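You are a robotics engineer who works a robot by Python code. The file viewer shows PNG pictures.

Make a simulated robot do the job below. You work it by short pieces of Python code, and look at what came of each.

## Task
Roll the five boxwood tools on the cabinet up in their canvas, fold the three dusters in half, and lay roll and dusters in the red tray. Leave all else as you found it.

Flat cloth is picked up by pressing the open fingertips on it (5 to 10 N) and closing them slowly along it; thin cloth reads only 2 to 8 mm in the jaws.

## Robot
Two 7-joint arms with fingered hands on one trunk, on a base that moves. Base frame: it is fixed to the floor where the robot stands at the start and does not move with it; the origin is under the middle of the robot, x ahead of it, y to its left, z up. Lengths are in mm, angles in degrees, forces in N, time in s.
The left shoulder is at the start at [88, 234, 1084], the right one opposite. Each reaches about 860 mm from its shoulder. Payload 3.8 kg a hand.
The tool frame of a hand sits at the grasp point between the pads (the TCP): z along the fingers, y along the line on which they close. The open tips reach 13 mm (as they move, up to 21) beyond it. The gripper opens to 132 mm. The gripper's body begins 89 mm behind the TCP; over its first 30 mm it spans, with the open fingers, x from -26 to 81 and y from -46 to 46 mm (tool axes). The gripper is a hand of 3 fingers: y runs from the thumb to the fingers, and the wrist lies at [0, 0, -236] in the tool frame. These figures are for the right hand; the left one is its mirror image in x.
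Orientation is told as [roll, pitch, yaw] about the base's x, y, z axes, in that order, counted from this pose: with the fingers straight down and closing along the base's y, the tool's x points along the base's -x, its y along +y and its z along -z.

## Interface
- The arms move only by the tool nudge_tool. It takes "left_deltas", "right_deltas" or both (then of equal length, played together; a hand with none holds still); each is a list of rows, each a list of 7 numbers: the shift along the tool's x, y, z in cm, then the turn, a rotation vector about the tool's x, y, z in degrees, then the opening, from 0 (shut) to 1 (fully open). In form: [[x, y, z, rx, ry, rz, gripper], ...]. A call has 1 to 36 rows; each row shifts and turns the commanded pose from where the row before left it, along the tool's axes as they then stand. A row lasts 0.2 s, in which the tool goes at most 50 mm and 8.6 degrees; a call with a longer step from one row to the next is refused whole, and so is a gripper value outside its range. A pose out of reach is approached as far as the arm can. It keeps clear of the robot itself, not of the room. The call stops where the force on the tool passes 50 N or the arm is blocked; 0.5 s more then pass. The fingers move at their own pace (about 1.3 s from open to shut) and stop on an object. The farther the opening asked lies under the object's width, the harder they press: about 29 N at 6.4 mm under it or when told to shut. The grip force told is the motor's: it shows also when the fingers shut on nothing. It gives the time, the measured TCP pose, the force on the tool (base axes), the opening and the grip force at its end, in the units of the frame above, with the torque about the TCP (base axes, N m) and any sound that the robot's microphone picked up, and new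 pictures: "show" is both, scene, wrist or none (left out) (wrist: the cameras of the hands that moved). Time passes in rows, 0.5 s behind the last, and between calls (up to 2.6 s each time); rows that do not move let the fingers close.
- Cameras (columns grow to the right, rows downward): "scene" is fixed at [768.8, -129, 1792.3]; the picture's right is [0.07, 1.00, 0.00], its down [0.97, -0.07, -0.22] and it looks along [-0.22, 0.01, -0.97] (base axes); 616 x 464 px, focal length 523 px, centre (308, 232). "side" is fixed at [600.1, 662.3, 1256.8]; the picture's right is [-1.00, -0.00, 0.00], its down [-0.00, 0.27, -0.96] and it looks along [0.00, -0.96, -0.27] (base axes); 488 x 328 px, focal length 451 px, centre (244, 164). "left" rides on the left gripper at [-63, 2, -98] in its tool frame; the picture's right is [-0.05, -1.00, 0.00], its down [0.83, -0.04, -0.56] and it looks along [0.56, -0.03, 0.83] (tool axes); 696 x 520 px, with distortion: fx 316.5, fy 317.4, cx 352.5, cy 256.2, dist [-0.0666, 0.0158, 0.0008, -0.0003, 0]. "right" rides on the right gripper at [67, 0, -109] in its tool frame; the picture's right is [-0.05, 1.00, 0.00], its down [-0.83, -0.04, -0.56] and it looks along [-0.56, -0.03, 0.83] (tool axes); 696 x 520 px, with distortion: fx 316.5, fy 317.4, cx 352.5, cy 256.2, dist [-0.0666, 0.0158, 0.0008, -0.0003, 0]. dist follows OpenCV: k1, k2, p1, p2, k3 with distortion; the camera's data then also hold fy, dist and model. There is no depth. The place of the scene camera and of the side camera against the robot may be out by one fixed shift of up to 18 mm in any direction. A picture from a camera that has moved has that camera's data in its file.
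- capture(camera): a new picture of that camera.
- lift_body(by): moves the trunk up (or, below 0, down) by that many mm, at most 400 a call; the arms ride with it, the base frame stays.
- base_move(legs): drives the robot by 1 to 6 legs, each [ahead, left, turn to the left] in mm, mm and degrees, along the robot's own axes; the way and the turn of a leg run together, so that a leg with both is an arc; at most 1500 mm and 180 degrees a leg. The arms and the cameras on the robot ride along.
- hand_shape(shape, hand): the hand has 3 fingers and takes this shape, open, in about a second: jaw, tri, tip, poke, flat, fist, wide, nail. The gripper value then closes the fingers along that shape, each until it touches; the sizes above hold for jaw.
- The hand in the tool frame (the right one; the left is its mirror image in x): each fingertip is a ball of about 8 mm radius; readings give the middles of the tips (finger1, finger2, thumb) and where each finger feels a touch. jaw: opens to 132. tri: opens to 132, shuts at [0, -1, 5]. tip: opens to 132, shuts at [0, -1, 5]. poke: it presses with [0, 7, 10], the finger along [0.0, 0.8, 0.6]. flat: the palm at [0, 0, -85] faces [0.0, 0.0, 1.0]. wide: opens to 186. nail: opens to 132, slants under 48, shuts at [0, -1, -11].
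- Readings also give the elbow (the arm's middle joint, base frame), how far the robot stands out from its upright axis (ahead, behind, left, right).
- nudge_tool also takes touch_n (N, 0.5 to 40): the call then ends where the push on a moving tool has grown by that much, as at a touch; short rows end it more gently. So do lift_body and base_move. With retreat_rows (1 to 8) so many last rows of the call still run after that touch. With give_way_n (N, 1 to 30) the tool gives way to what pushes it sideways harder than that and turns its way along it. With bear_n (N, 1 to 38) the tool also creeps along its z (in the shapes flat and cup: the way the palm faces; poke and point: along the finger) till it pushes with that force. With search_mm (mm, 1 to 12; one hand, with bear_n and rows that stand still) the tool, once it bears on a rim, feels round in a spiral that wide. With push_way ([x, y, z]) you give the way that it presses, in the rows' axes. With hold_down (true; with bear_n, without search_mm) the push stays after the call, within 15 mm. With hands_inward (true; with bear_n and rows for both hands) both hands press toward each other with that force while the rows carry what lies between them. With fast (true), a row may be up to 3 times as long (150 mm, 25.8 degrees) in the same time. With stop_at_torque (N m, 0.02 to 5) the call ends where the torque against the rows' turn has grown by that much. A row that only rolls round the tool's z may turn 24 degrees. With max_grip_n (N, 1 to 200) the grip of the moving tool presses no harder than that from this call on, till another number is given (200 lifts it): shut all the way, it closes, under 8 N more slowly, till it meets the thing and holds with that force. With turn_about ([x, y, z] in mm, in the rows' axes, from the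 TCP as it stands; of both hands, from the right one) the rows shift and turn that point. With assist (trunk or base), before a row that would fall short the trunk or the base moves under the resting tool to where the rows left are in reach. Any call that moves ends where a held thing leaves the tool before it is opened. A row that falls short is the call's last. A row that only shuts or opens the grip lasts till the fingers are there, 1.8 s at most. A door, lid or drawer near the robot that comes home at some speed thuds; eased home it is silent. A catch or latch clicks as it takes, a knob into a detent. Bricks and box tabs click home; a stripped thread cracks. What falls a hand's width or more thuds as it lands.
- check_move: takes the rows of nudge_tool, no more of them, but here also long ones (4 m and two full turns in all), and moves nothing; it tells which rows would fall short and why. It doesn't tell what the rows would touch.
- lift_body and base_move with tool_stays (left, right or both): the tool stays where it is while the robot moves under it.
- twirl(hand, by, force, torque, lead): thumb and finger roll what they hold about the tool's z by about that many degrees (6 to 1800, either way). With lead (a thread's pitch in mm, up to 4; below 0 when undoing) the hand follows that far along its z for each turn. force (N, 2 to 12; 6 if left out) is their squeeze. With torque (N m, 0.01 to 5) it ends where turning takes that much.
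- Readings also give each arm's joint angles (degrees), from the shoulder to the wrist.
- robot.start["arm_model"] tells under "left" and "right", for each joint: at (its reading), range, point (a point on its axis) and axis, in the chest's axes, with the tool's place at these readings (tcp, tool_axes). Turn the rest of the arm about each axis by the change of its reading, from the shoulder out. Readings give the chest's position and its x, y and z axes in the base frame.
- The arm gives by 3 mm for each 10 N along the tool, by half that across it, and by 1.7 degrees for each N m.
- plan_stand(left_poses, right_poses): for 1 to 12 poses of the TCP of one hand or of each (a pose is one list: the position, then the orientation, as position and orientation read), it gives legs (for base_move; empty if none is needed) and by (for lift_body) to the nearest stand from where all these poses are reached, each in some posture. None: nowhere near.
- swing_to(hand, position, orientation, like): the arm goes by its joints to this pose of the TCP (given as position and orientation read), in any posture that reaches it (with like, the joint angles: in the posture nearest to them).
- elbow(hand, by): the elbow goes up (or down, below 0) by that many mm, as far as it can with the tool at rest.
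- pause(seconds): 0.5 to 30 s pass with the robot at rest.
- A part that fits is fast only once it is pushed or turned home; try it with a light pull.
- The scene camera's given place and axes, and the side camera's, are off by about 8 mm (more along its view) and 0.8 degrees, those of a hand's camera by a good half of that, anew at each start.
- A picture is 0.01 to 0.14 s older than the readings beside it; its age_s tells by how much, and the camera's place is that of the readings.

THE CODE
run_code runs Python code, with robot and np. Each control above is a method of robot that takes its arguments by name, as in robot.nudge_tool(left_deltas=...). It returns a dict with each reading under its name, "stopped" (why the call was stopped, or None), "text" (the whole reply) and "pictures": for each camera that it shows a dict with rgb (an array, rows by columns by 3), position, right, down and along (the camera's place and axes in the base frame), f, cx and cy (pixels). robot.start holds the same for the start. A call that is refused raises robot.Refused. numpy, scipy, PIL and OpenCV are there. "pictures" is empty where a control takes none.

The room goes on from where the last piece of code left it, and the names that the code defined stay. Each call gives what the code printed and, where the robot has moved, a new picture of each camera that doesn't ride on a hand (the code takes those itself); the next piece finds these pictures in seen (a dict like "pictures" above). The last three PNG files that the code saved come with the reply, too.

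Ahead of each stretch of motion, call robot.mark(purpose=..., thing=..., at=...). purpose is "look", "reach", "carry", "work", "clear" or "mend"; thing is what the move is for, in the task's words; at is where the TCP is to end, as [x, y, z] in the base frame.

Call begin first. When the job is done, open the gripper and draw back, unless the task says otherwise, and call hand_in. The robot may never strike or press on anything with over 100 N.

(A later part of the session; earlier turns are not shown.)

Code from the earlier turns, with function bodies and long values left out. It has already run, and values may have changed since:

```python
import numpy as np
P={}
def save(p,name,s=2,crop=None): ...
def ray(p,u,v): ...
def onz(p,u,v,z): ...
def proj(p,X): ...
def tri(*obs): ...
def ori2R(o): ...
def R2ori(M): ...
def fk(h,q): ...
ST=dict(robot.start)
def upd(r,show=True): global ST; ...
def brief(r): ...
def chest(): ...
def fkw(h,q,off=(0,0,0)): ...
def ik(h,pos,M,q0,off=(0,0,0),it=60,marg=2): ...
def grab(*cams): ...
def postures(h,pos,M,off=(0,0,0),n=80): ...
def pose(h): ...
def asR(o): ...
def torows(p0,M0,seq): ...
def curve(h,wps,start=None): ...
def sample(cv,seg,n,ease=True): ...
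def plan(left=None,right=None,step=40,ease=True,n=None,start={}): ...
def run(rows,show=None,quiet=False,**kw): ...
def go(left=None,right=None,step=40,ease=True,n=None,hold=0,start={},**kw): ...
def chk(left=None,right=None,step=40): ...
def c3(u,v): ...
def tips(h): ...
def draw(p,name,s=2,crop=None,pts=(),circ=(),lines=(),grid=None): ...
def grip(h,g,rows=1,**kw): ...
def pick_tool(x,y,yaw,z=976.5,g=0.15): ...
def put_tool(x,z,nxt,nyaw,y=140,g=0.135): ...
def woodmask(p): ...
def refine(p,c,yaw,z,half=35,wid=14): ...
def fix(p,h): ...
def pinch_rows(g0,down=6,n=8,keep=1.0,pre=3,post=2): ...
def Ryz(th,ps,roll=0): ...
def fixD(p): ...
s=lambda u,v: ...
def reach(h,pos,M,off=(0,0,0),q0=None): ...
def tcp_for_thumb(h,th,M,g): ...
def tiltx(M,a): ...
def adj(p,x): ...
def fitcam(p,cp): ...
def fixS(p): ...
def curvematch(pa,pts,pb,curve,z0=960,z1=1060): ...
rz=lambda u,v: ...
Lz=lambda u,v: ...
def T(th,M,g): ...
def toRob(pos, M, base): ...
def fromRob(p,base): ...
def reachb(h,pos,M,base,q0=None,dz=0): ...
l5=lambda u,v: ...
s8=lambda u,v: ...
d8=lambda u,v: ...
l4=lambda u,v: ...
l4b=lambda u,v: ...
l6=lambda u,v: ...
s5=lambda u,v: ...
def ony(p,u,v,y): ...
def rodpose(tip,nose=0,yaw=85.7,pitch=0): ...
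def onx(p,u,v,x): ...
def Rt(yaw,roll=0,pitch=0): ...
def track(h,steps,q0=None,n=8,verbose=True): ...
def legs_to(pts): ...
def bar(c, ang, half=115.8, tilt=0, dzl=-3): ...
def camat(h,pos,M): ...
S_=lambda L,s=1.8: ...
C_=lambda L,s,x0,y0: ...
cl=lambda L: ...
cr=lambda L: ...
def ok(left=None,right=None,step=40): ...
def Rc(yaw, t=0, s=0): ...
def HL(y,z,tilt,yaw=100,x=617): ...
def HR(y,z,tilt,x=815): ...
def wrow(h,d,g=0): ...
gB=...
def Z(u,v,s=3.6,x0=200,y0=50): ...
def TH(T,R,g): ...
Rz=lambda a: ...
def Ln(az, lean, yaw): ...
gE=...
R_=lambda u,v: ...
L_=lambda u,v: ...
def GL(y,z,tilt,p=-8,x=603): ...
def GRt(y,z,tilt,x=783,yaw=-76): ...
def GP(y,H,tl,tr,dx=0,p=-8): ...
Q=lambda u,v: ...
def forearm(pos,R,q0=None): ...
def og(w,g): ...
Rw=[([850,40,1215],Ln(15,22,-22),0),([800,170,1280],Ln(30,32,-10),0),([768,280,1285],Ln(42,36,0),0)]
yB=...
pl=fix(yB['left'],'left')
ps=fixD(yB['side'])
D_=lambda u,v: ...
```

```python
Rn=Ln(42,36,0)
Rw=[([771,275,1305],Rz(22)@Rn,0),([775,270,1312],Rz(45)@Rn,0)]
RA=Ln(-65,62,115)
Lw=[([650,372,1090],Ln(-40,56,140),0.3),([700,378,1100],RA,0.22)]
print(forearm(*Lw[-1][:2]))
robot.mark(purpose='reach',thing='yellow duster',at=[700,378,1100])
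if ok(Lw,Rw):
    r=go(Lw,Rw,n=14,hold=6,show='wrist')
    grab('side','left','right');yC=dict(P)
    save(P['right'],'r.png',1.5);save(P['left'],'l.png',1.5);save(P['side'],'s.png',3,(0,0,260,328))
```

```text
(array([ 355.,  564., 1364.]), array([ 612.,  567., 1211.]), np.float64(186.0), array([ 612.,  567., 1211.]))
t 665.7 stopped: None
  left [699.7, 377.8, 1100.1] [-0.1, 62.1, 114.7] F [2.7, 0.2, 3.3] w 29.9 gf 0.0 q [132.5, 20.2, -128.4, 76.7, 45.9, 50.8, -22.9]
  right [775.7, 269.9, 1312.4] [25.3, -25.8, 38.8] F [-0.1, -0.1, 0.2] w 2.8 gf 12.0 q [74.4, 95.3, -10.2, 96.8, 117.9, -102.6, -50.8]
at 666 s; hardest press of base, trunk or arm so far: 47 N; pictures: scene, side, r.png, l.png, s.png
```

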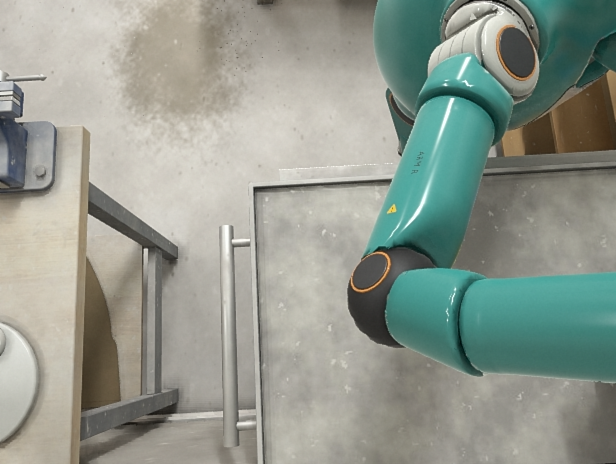

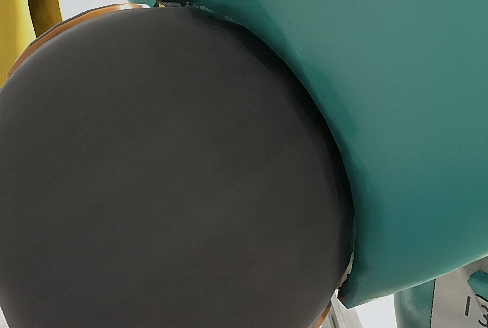

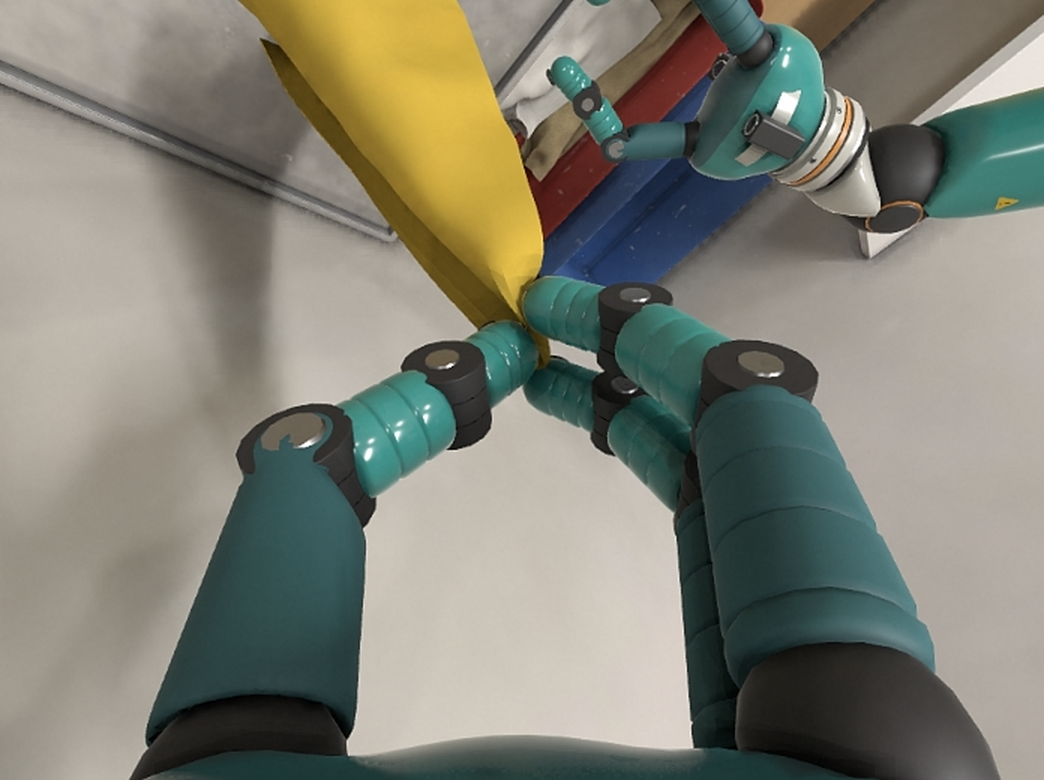

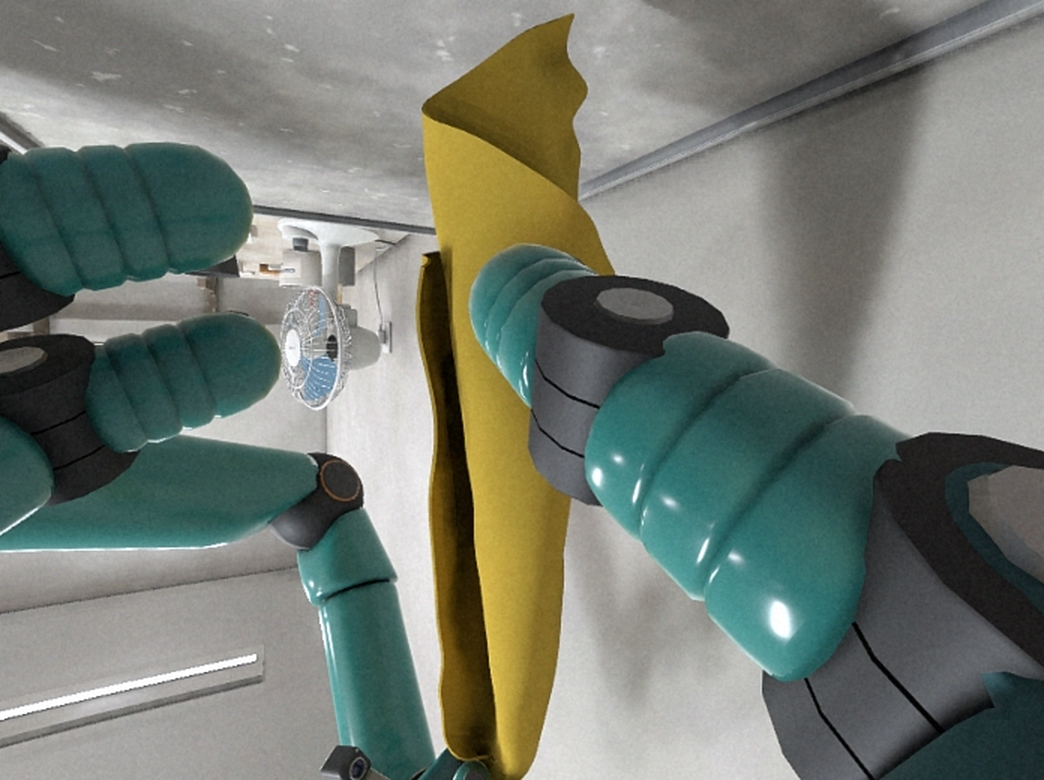

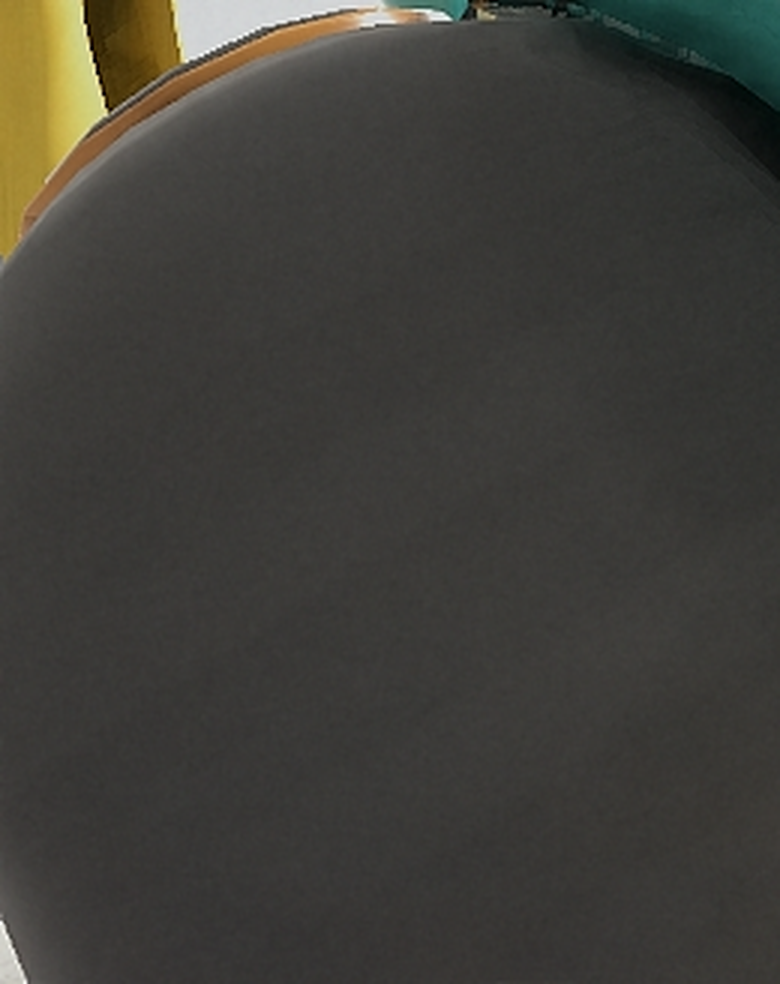

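```python
pl=fix(yC['left'],'left');pr=fix(yC['right'],'right')
o,d=ray(pl,*Q(427,254));G=pose('right')[0]
for s in range(130,220,10):
    X=o+d*s;print(s,X.round(),np.linalg.norm(X-G).round(),(proj(pr,X)[0]*1.5).round())
print('edge');curvematch(pr,[Q(458,2),Q(480,55),Q(500,110),Q(525,165)],pl,[Q(427,254),Q(418,290),Q(420,340),Q(433,400),Q(435,450),Q(430,500),Q(437,600),Q(443,720)],1060,1310)
print('thumb check',tri((pl,*Q(520,295)),(pr,*Q(566,72))),tips('left')[2])
save(yC['left'],'l.png',6,(230,110,400,290));save(yC['right'],'r.png',6,(290,160,440,290))
```

```text
130 [ 722.  323. 1080.] 244.0 [481. -29.]
140 [ 724.  314. 1079.] 243.0 [464. -39.]
150 [ 727.  304. 1077.] 242.0 [446. -50.]
160 [ 729.  295. 1076.] 242.0 [428. -62.]
170 [ 732.  285. 1074.] 243.0 [409. -74.]
180 [ 734.  275. 1073.] 243.0 [388. -87.]
190 [ 737.  266. 1071.] 244.0 [ 367. -100.]
200 [ 739.  256. 1070.] 246.0 [ 345. -115.]
210 [ 742.  247. 1068.] 248.0 [ 321. -130.]
edge
[305.   1.] [ 737.  281. 1162.] 0.5
[320.  36.] [ 742.  276. 1206.] 0.3
[333.  73.] [ 746.  270. 1242.] 0.3
[350. 110.] [ 748.  266. 1270.] 0.5
thumb check (array([ 721.1,  391.3, 1096.5]), [4.2, 4.2]) [ 722.29576045  384.92538834 1098.5282333 ]
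at 666 s; hardest press of base, trunk or arm so far: 47 N; pictures: l.png, r.png
```

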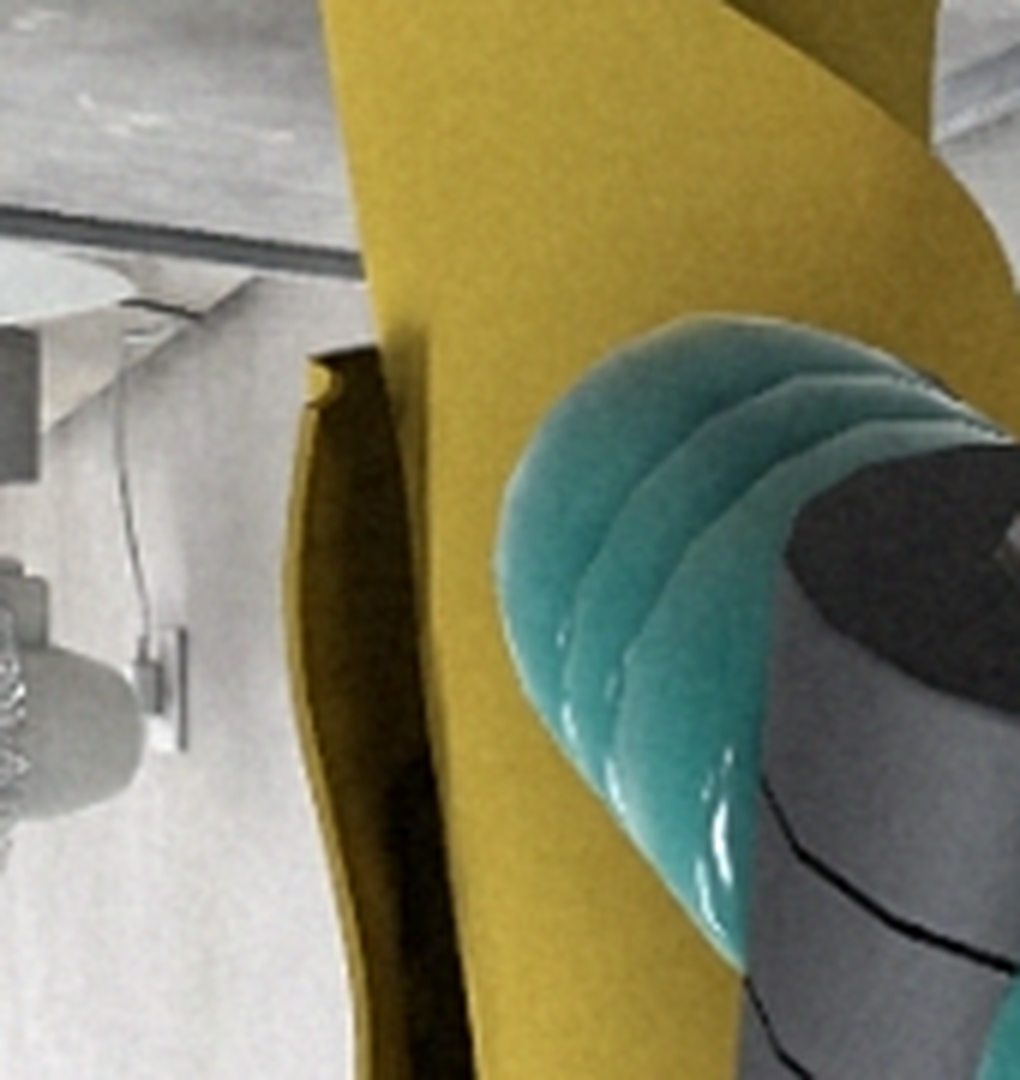

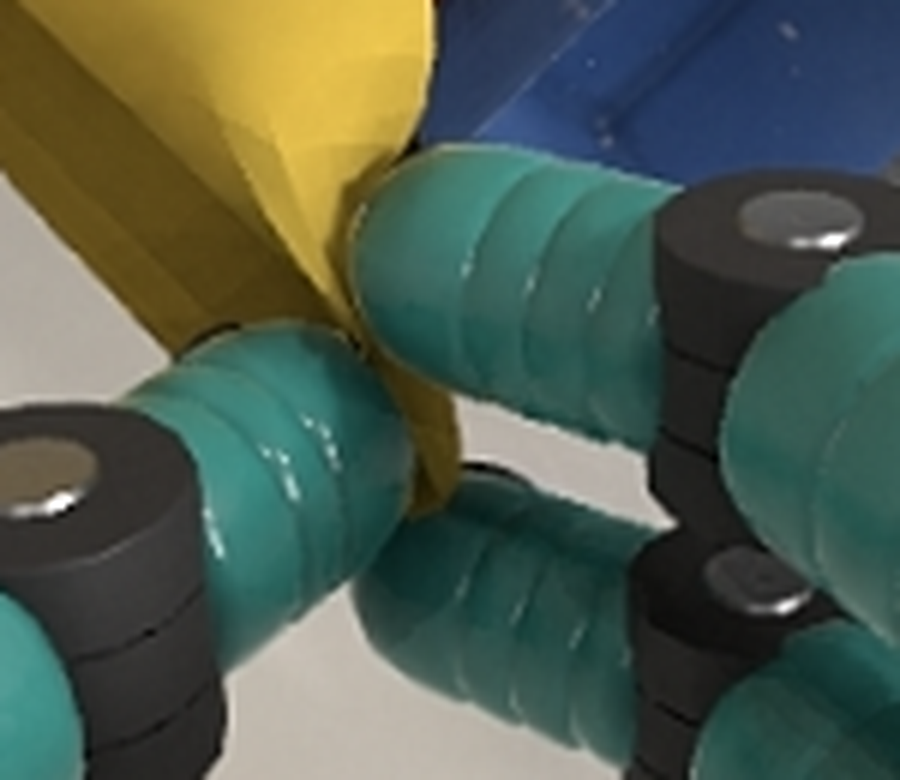

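```python
robot.mark(purpose='reach',thing='yellow duster',at=[712,316,1094])
Lw=[TH([730,324,1092],RA,0.17)]
if ok(Lw,None):
    r=go(Lw,None,step=20,hold=1,show='wrist');print(tips('left'));yD=dict(P)
    save(P['left'],'l.png',2.6,(120,20,520,400))
```

```text
t 667.8 stopped: None
  left [710.3, 318.6, 1093.8] [0.1, 62.0, 115.2] F [2.9, 0.0, 3.2] w 23.7 gf 0.0 q [133.3, 15.5, -123.8, 77.7, 47.8, 43.7, -22.1]
  right [775.8, 270.0, 1312.3] [25.3, -25.8, 38.8] F [0.1, -0.2, 0.3] w 2.8 gf 11.9 q [74.4, 95.3, -10.2, 96.8, 117.9, -102.6, -50.8]
[[ 692.40530594  311.51353828 1080.73776494]
 [ 697.16976784  302.09559017 1101.85676482]
 [ 729.28009835  323.34214811 1092.12432167]]
at 668 s; hardest press of base, trunk or arm so far: 47 N; pictures: scene, side, l.png
```

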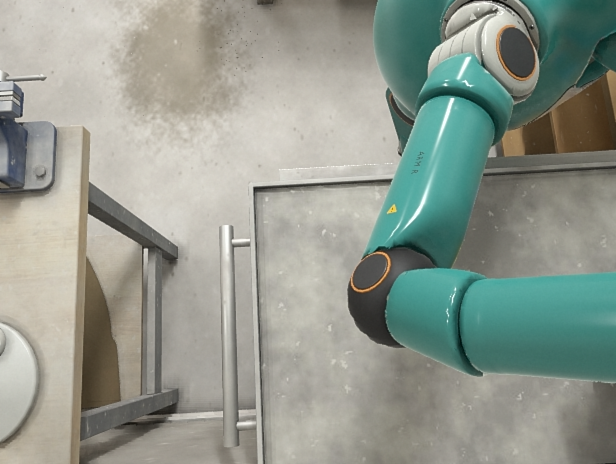

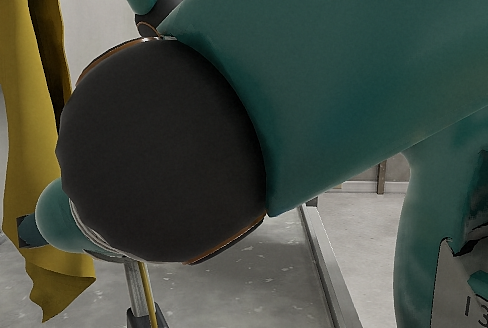

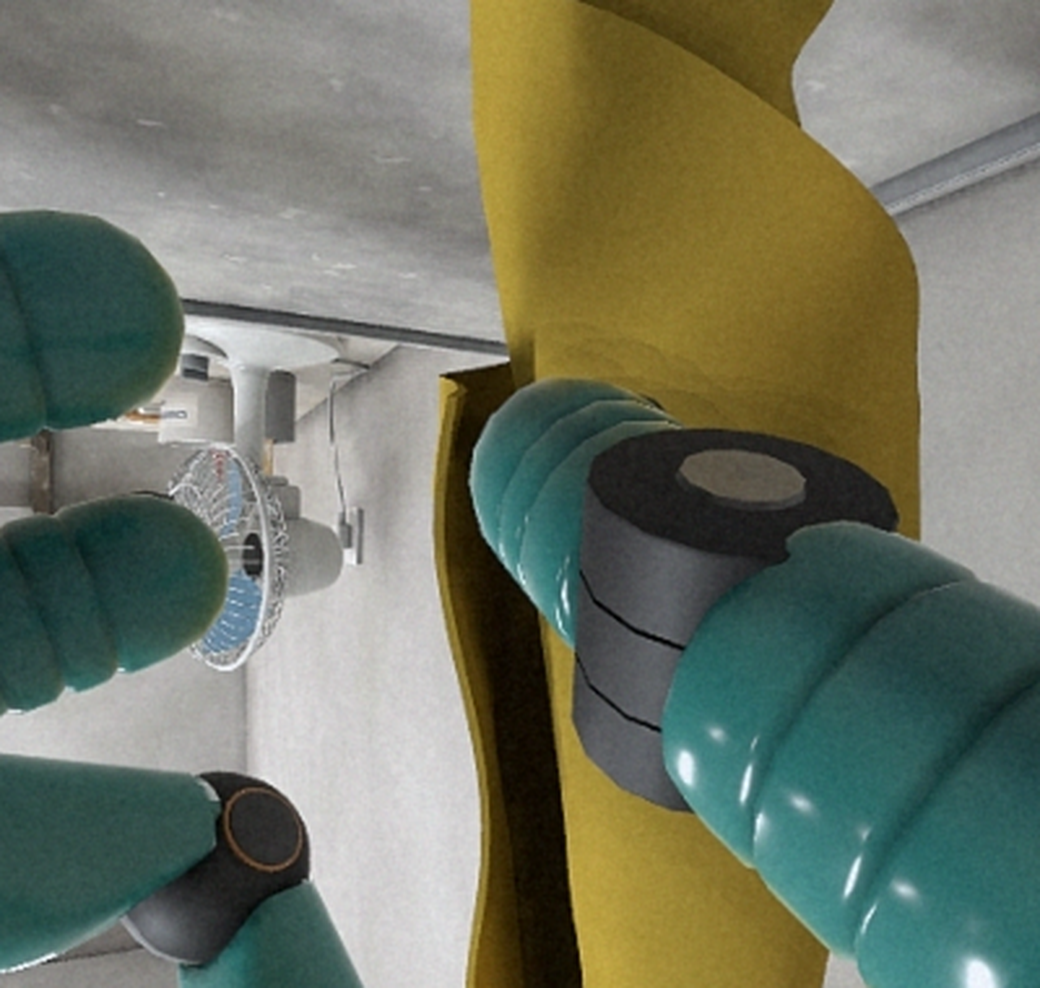

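```python
pl0=fix(yC['left'],'left');pl=fix(yD['left'],'left');grab('right','side','scene');pr=fix(P['right'],'right')
Y=lambda u,v:Z(u,v,2.6,120,20)
print(tri((pl0,*Z(325,395,6,230,110)),(pl,*Y(461,390))))
print(tri((pl0,*Z(308,360,6,230,110)),(pl,*Y(441,376))))
for uv in [(461,390),(441,500),(445,580),(480,780)]:
    o,d=ray(pl,*Y(*uv));print(uv,[(o+d*(y-o[1])/d[1]).round().tolist() for y in (300,290,280)])
print(tri((pl,*Y(485,830)),(pr,*Q(458,2))))
save(P['right'],'r.png',3,(150,0,500,200));save(P['scene'],'sc.png',6,(500,240,616,420))
```

```text
(array([ 733.4,  277.5, 1076.1]), [0.3, 0.3])
(array([ 742.8,  233.5, 1066.3]), [0.0, 0.0])
(461, 390) [[726.0, 300.0, 1080.0], [729.0, 290.0, 1078.0], [733.0, 280.0, 1076.0]]
(441, 500) [[725.0, 300.0, 1092.0], [727.0, 290.0, 1091.0], [730.0, 280.0, 1091.0]]
(445, 580) [[725.0, 300.0, 1101.0], [728.0, 290.0, 1101.0], [731.0, 280.0, 1102.0]]
(480, 780) [[730.0, 300.0, 1124.0], [734.0, 290.0, 1127.0], [737.0, 280.0, 1131.0]]
(array([ 735.8,  294.2, 1133.6]), [2.6, 2.6])
at 669 s; hardest press of base, trunk or arm so far: 47 N; pictures: r.png, sc.png
```

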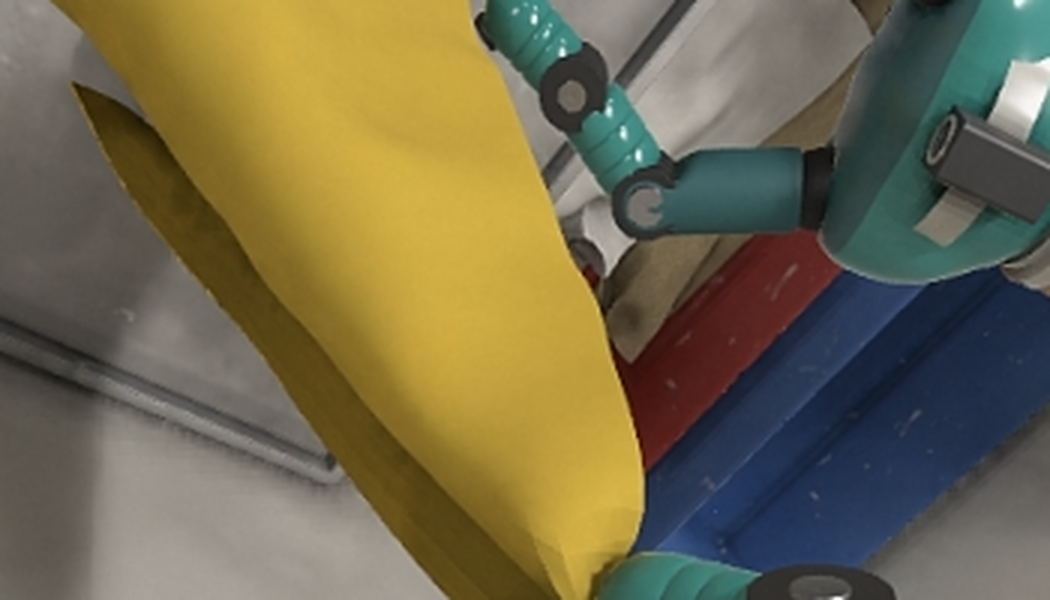

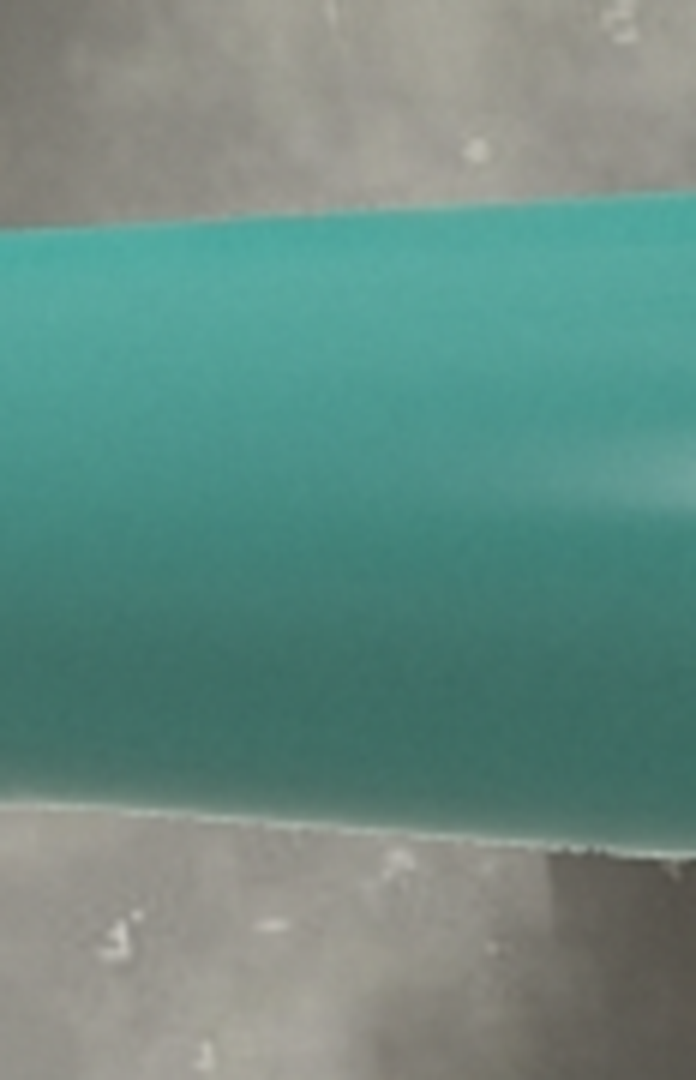

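```python
Lw=[TH([736,295,1091],RA,0.17),TH([741,272,1090],RA,0.17)]
if ok(Lw,None):
    r=go(Lw,None,n=8,hold=1,show='wrist');print(tips('left'));grab('right','side')
    save(P['left'],'l.png',2.6,(120,20,520,400));save(P['side'],'s.png',4,(0,100,200,328))
```

```text
t 670.6 stopped: None
  left [721.5, 266.3, 1092.3] [0.0, 62.0, 115.2] F [2.8, 0.0, 3.2] w 23.7 gf 0.0 q [135.1, 10.0, -121.1, 76.0, 50.5, 39.7, -20.9]
  right [775.8, 269.9, 1312.3] [25.3, -25.8, 38.8] F [-0.1, -0.1, 0.3] w 2.8 gf 11.8 q [74.7, 95.4, -10.1, 96.8, 118.0, -102.7, -50.7]
[[ 703.62593432  259.19053768 1079.22202916]
 [ 708.38925191  249.77256292 1100.34127529]
 [ 740.47400407  271.07197427 1090.64005087]]
at 671 s; hardest press of base, trunk or arm so far: 47 N; pictures: scene, side, l.png, s.png
```

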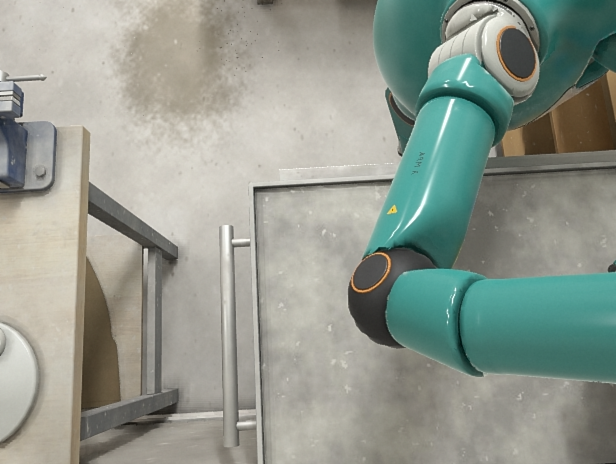

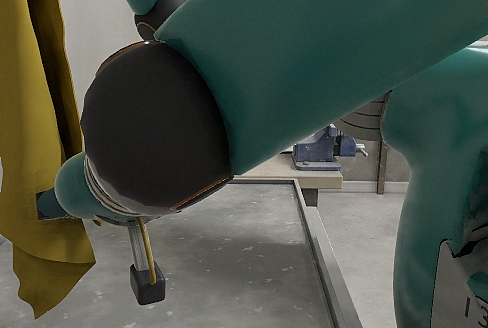

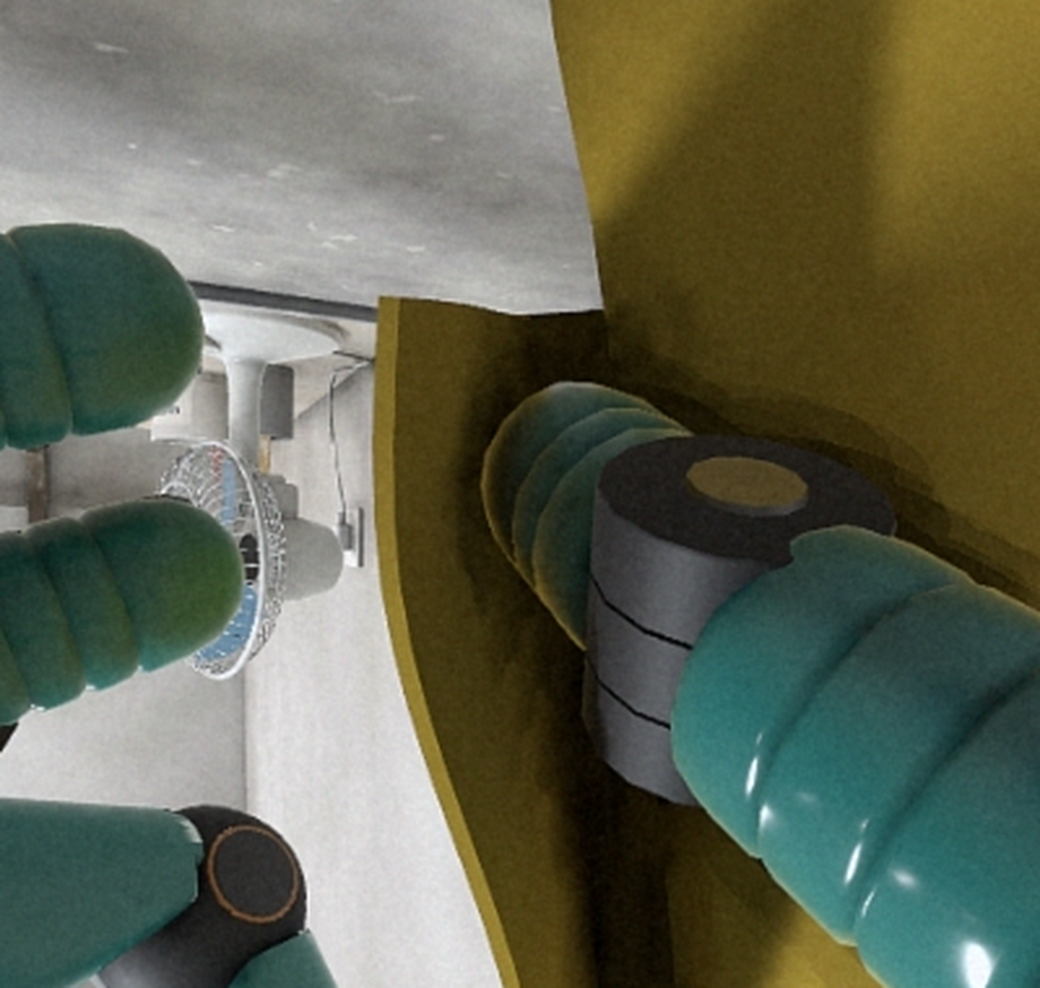

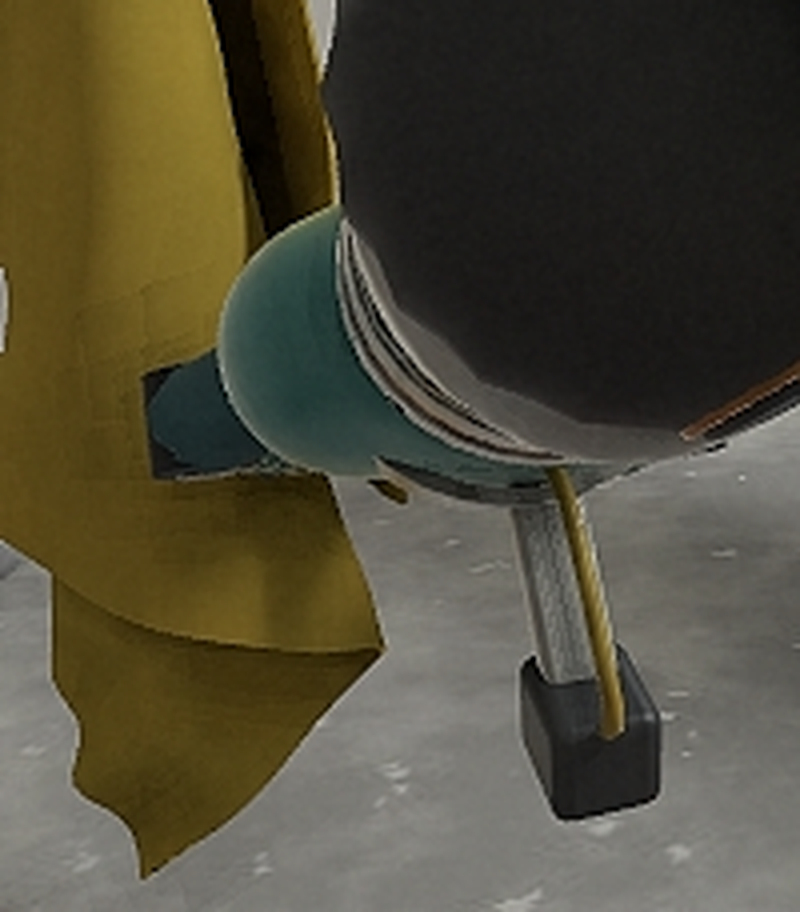

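```python
pl=fix(P['left'],'left');ps=fixD(P['side'])
X,e=tri((pl,*Y(388,297)),(ps,*Z(404,503,4,0,100)));print(X,e)
p,R=pose('left')
print(R.T@(X-p))
o,d=ray(pl,*Y(388,297))
for s in (70,80,90,100,110,120): print(s,(R.T@(o+d*s-p)).round(),(proj(ps,o+d*s)[0]-[0,100])*4)
print(tri((pl,*Y(388,297)),(fix(yD['left'],'left'),*Y(461,390))))
print('thumb px',(proj(pl,tips('left')[2])[0]-[120,20])*2.6)
```

```text
[ 724.2  281.8 1080.5] [4.5, 4.5]
[-16.46332901  -9.04261206  -5.82837585]
70 [-18.  -4.   3.] [438.97304657 517.7207259 ]
80 [-15.  -2.  13.] [442.90199831 511.20832811]
90 [-13.   1.  22.] [446.65661665 504.98489502]
100 [-11.   3.  32.] [450.2482529 499.0316114]
110 [-9.  5. 41.] [453.68729383 493.33126075]
120 [-6.  7. 51.] [456.98326196 487.86805911]
(array([ 712.8,  333.4, 1088.2]), [4.2, 4.2])
thumb px [575.32439967 507.09795345]
at 671 s; hardest press of base, trunk or arm so far: 47 N; pictures: none, as the robot has not moved
```

```python
for nm,pp in [('now',P['left']),('yC',yC['left']),('gE',gE['left']),('gB',gB['left'])]:
    print(nm,{k:(np.round(v,3) if k not in('rgb','model') else '') for k,v in pp.items()})
print(R.T@(np.array(P['left']['position'])-p))
```

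```text
now {'position': array([ 708.5,  338.7, 1090.2]), 'right': array([ 0.887,  0.458, -0.05 ]), 'down': array([-0.001,  0.11 ,  0.994]), 'along': array([ 0.461, -0.882,  0.098]), 'f': np.float64(316.5), 'cx': np.float64(352.5), 'cy': np.float64(256.2), 'fy': np.float64(317.4), 'dist': array([-0.067,  0.016,  0.001, -0.   ,  0.   ]), 'model': '', 'age_s': np.float64(0.027), 'rgb': ''}
yC {'position': array([ 689.7,  447.2, 1098.3]), 'right': array([ 0.89 ,  0.453, -0.049]), 'down': array([-0.001,  0.11 ,  0.994]), 'along': array([ 0.456, -0.885,  0.098]), 'f': np.float64(316.5), 'cx': np.float64(352.5), 'cy': np.float64(256.2), 'fy': np.float64(317.4), 'dist': array([-0.067,  0.016,  0.001, -0.   ,  0.   ]), 'model': '', 'age_s': np.float64(0.049), 'rgb': ''}
gE {'position': array([ 666.2,  298.3, 1088.8]), 'right': array([ 0.232,  0.971, -0.055]), 'down': array([-0.134,  0.088,  0.987]), 'along': array([ 0.964, -0.221,  0.151]), 'f': np.float64(316.5), 'cx': np.float64(352.5), 'cy': np.float64(256.2), 'fy': np.float64(317.4), 'dist': array([-0.067,  0.016,  0.001, -0.   ,  0.   ]), 'model': '', 'age_s': np.float64(0.022), 'rgb': ''}
gB {'position': array([ 572.6,  402.4, 1141.7]), 'right': array([0.124, 0.992, 0.003]), 'down': array([ 0.827, -0.105,  0.553]), 'along': array([ 0.549, -0.066, -0.833]), 'f': np.float64(316.5), 'cx': np.float64(352.5), 'cy': np.float64(256.2), 'fy': np.float64(317.4), 'dist': array([-0.067,  0.016,  0.001, -0.   ,  0.   ]), 'model': '', 'age_s': np.float64(0.021), 'rgb': ''}
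[-35.20761374 -19.06366903 -61.74277656]
at 671 s; hardest press of base, trunk or arm so far: 47 N; pictures: none, as the robot has not moved
```

```python
robot.mark(purpose='reach',thing='yellow duster',at=[725,268,1092])
rows=[[0,-0.09,0,0,0,0,0.17*(1-(i+1)/4)] for i in range(4)]+[[0,0,0,0,0,0,0]]*5
r=run({'left':rows},max_grip_n=16,show='wrist');print(ST['left_fingertips'])
save(P['left'],'l.png',2.6,(120,20,520,400))
```

```text
t 674.1 stopped: None
  left [724.6, 268.5, 1092.2] [0.0, 62.0, 115.1] F [3.1, -0.2, 3.3] w 0.0 gf 16.4 q [134.9, 9.7, -121.4, 74.9, 50.2, 40.3, -20.4]
  right [775.8, 270.0, 1312.2] [25.3, -25.8, 38.8] F [0.0, -0.1, 0.2] w 2.8 gf 12.2 q [74.6, 95.4, -10.1, 96.8, 118.0, -102.7, -50.7]
[[-12.0, 4.1, 6.4], [12.0, 5.2, 7.2], [0.1, -3.9, 4.9]]
at 674 s; hardest press of base, trunk or arm so far: 47 N; pictures: scene, side, l.png
```

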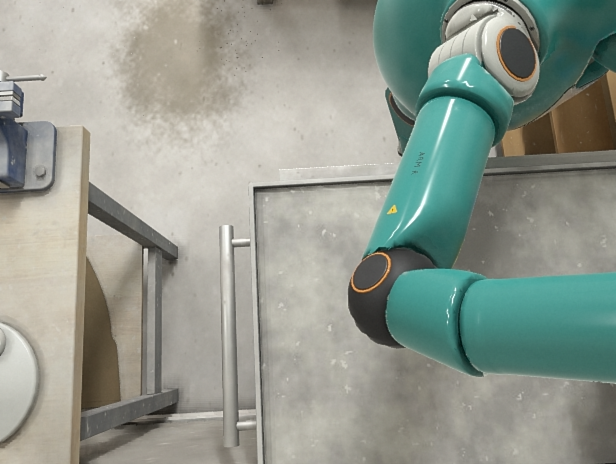

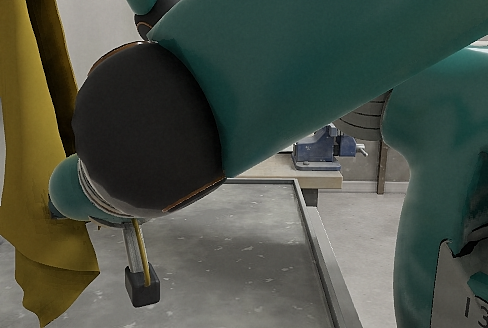

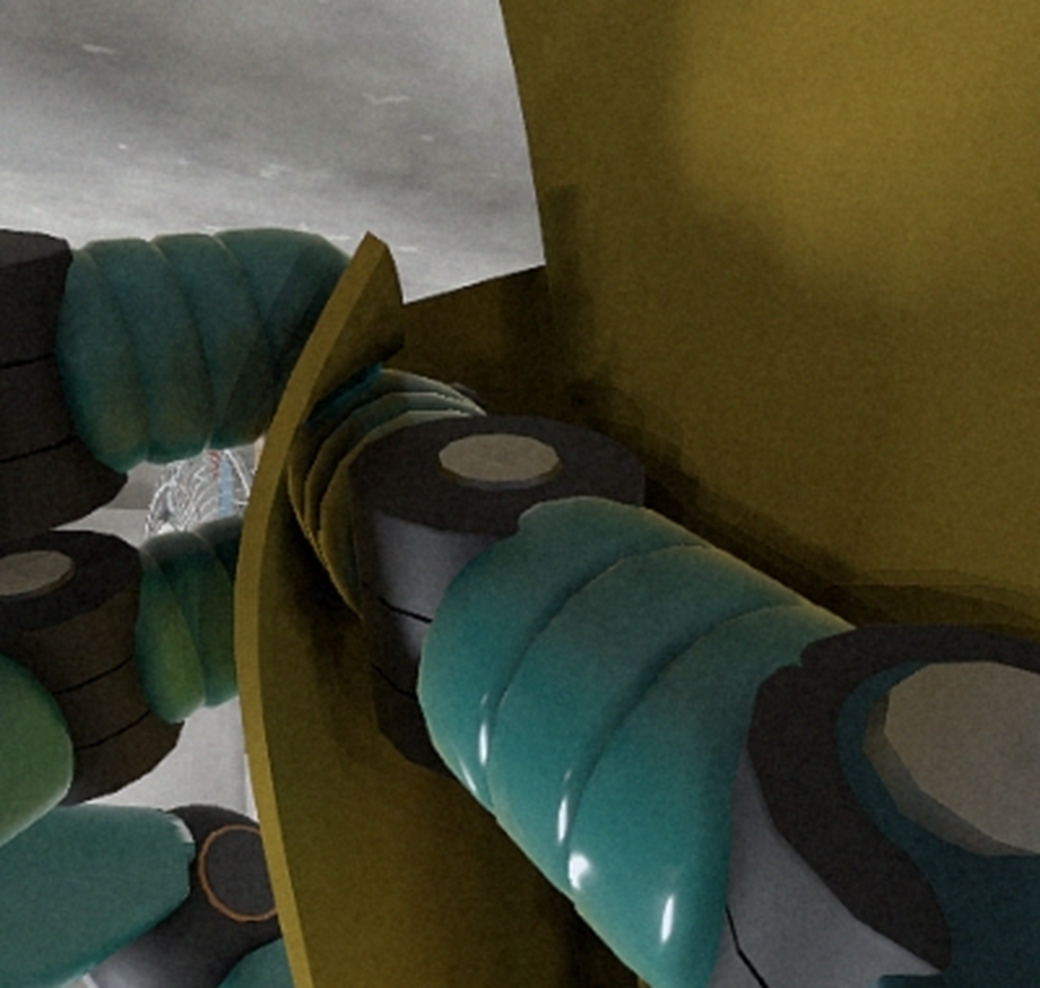

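```python
Lw=[([660,300,1128],Ln(-45,55,135),0),([610,320,1182],Ln(-22,42,158),0),([585,335,1238],Rt(178,10,-22),0)]
Rw=[([783,280,1302],Rz(25)@Rn,0),([793,305,1272],Ln(55,33,5),0),([797,335,1238],Rt(-10,30,0),0)]
robot.mark(purpose='work',thing='yellow duster',at=[585,335,1238])
if ok(Lw,Rw):
    r=go(Lw,Rw,step=20,hold=2,show='wrist');grab('side')
    save(P['left'],'l.png',1.5);save(P['right'],'r.png',1.5);save(P['side'],'s.png',2.2)
```

```text
t 681.7 stopped: None
  left [584.9, 335.0, 1237.7] [-11.6, 21.2, 173.6] F [1.2, 0.1, 0.4] w 0.0 gf 16.0 q [140.9, 22.8, -68.2, 90.7, -72.6, 89.1, 144.1]
  right [796.2, 335.2, 1238.8] [29.8, 5.1, -8.5] F [-0.4, -0.2, 0.4] w 2.5 gf 11.9 q [77.2, 86.7, -23.0, 97.5, 110.5, -98.1, 4.6]
at 682 s; hardest press of base, trunk or arm so far: 47 N; pictures: scene, side, l.png, r.png, s.png
```

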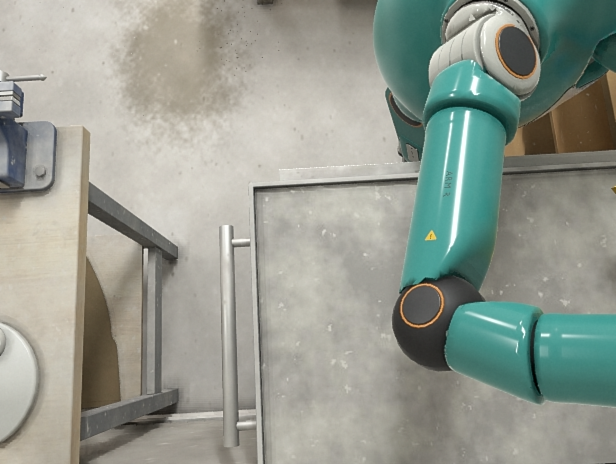

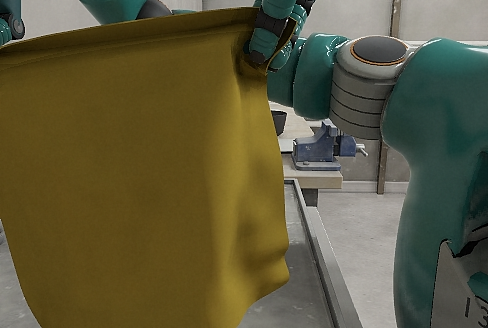

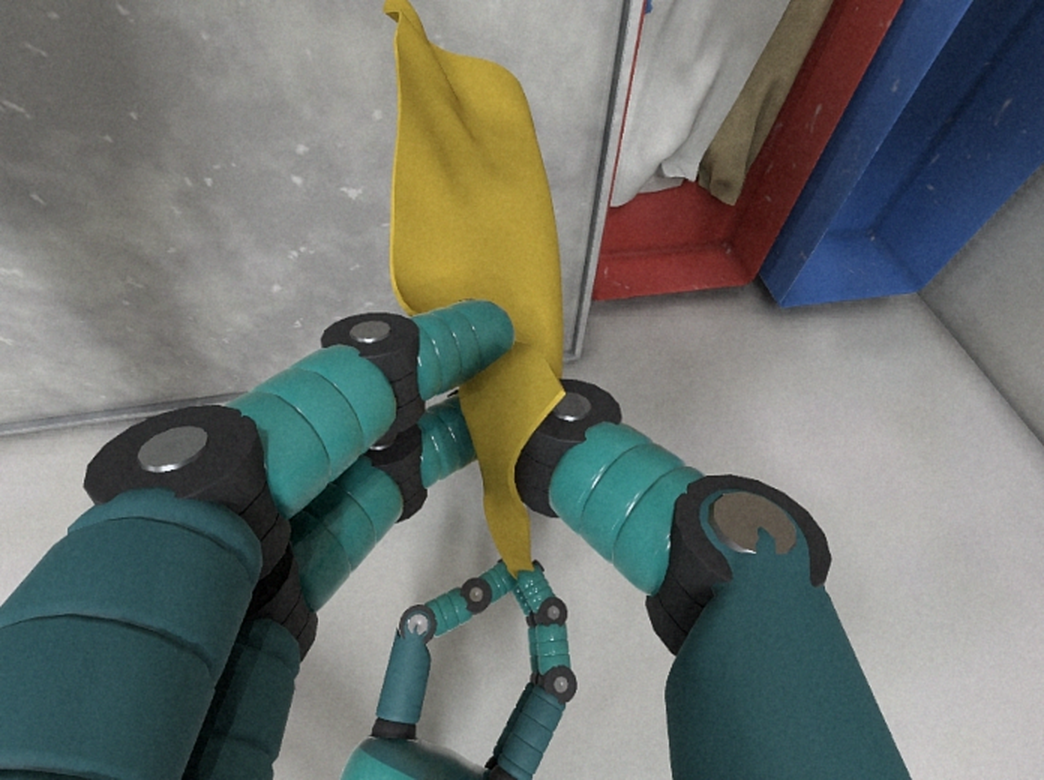

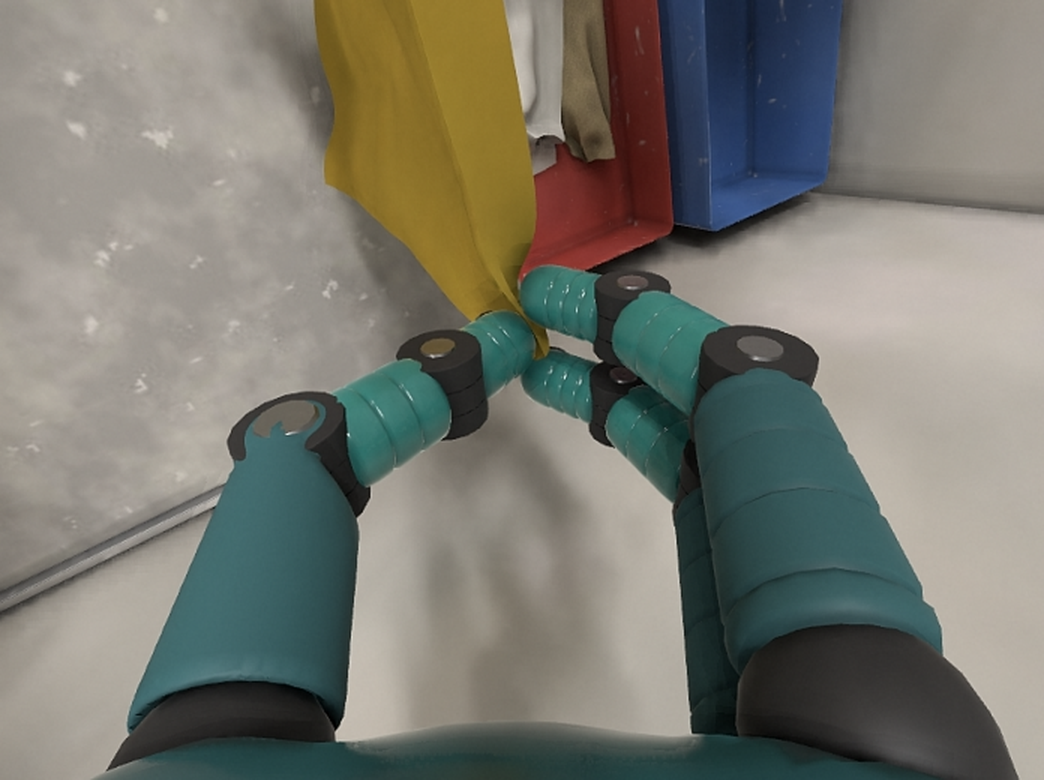

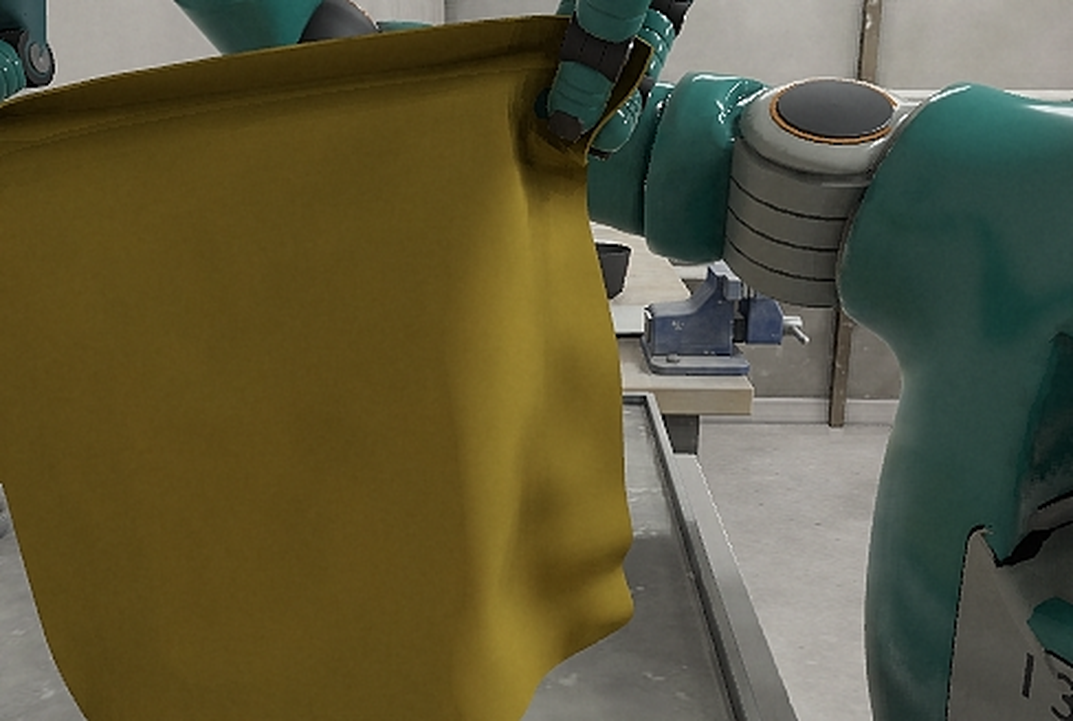

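```python
pl=fix(P['left'],'left');pr=fix(P['right'],'right');ps=fixD(P['side']);D_=lambda u,v:Z(u,v,2.2,0,0)
print('C',tri((pl,*Q(385,8)),(ps,*D_(632,620))))
print('D',[onz(pr,*Q(326,184),z).round() for z in (980,990,1000,1010)])
print('A apex',tri((pl,*Q(565,392)),(ps,*D_(650,50))))
print('top',ony(ps,*D_(540,15),340).round(),ony(ps,*D_(300,45),345).round(),ony(ps,*D_(10,100),345).round())
print('side bend',tri((pl,*Q(392,270)),(ps,*D_(600,260))))
q=ST['left_joint angles']
for y,z,tl in [(430,1240,10),(520,1230,14),(600,1190,18),(650,1110,22),(580,1060,19),(510,975,0),(560,930,0),(605,865,3)]:
    R_=Rt(155,tl,-8);e,q=reach('left',[600,y,z],R_,q0=q);print(y,z,e,q,forearm([600,y,z],R_,q)[2])
save(P['left'],'l.png',5,(220,0,420,120))
```

```text
C (array([ 564.5,  317.4, 1049.2]), [4.9, 4.9])
D [array([769., 336., 980.]), array([768., 335., 990.]), array([ 767.,  334., 1000.]), array([ 766.,  333., 1010.])]
A apex (array([ 560.6,  345.2, 1255.6]), [2.9, 2.9])
top [ 596.  340. 1268.] [ 669.  345. 1259.] [ 760.  345. 1243.]
side bend (array([ 578.5,  316. , 1191.9]), [5.2, 5.2])
430 1240 0.2 [135.0, 23.0, -70.0, 74.0, -69.0, 102.0, 103.0] 321.0
520 1230 0.1 [131.0, 30.0, -73.0, 76.0, -75.0, 102.0, 95.0] 291.0
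600 1190 0.2 [125.0, 36.0, -77.0, 80.0, -82.0, 98.0, 89.0] 255.0
650 1110 0.3 [118.0, 39.0, -83.0, 86.0, -91.0, 91.0, 90.0] 212.0
580 1060 0.1 [115.0, 34.0, -83.0, 93.0, -91.0, 89.0, 102.0] 196.0
510 975 0.4 [104.0, 31.0, -80.0, 95.0, -88.0, 78.0, 105.0] 129.0
560 930 0.1 [98.0, 34.0, -82.0, 91.0, -91.0, 74.0, 98.0] 96.0
605 865 0.1 [93.0, 33.0, -87.0, 86.0, -97.0, 69.0, 94.0] 65.0
at 682 s; hardest press of base, trunk or arm so far: 47 N; pictures: l.png
```

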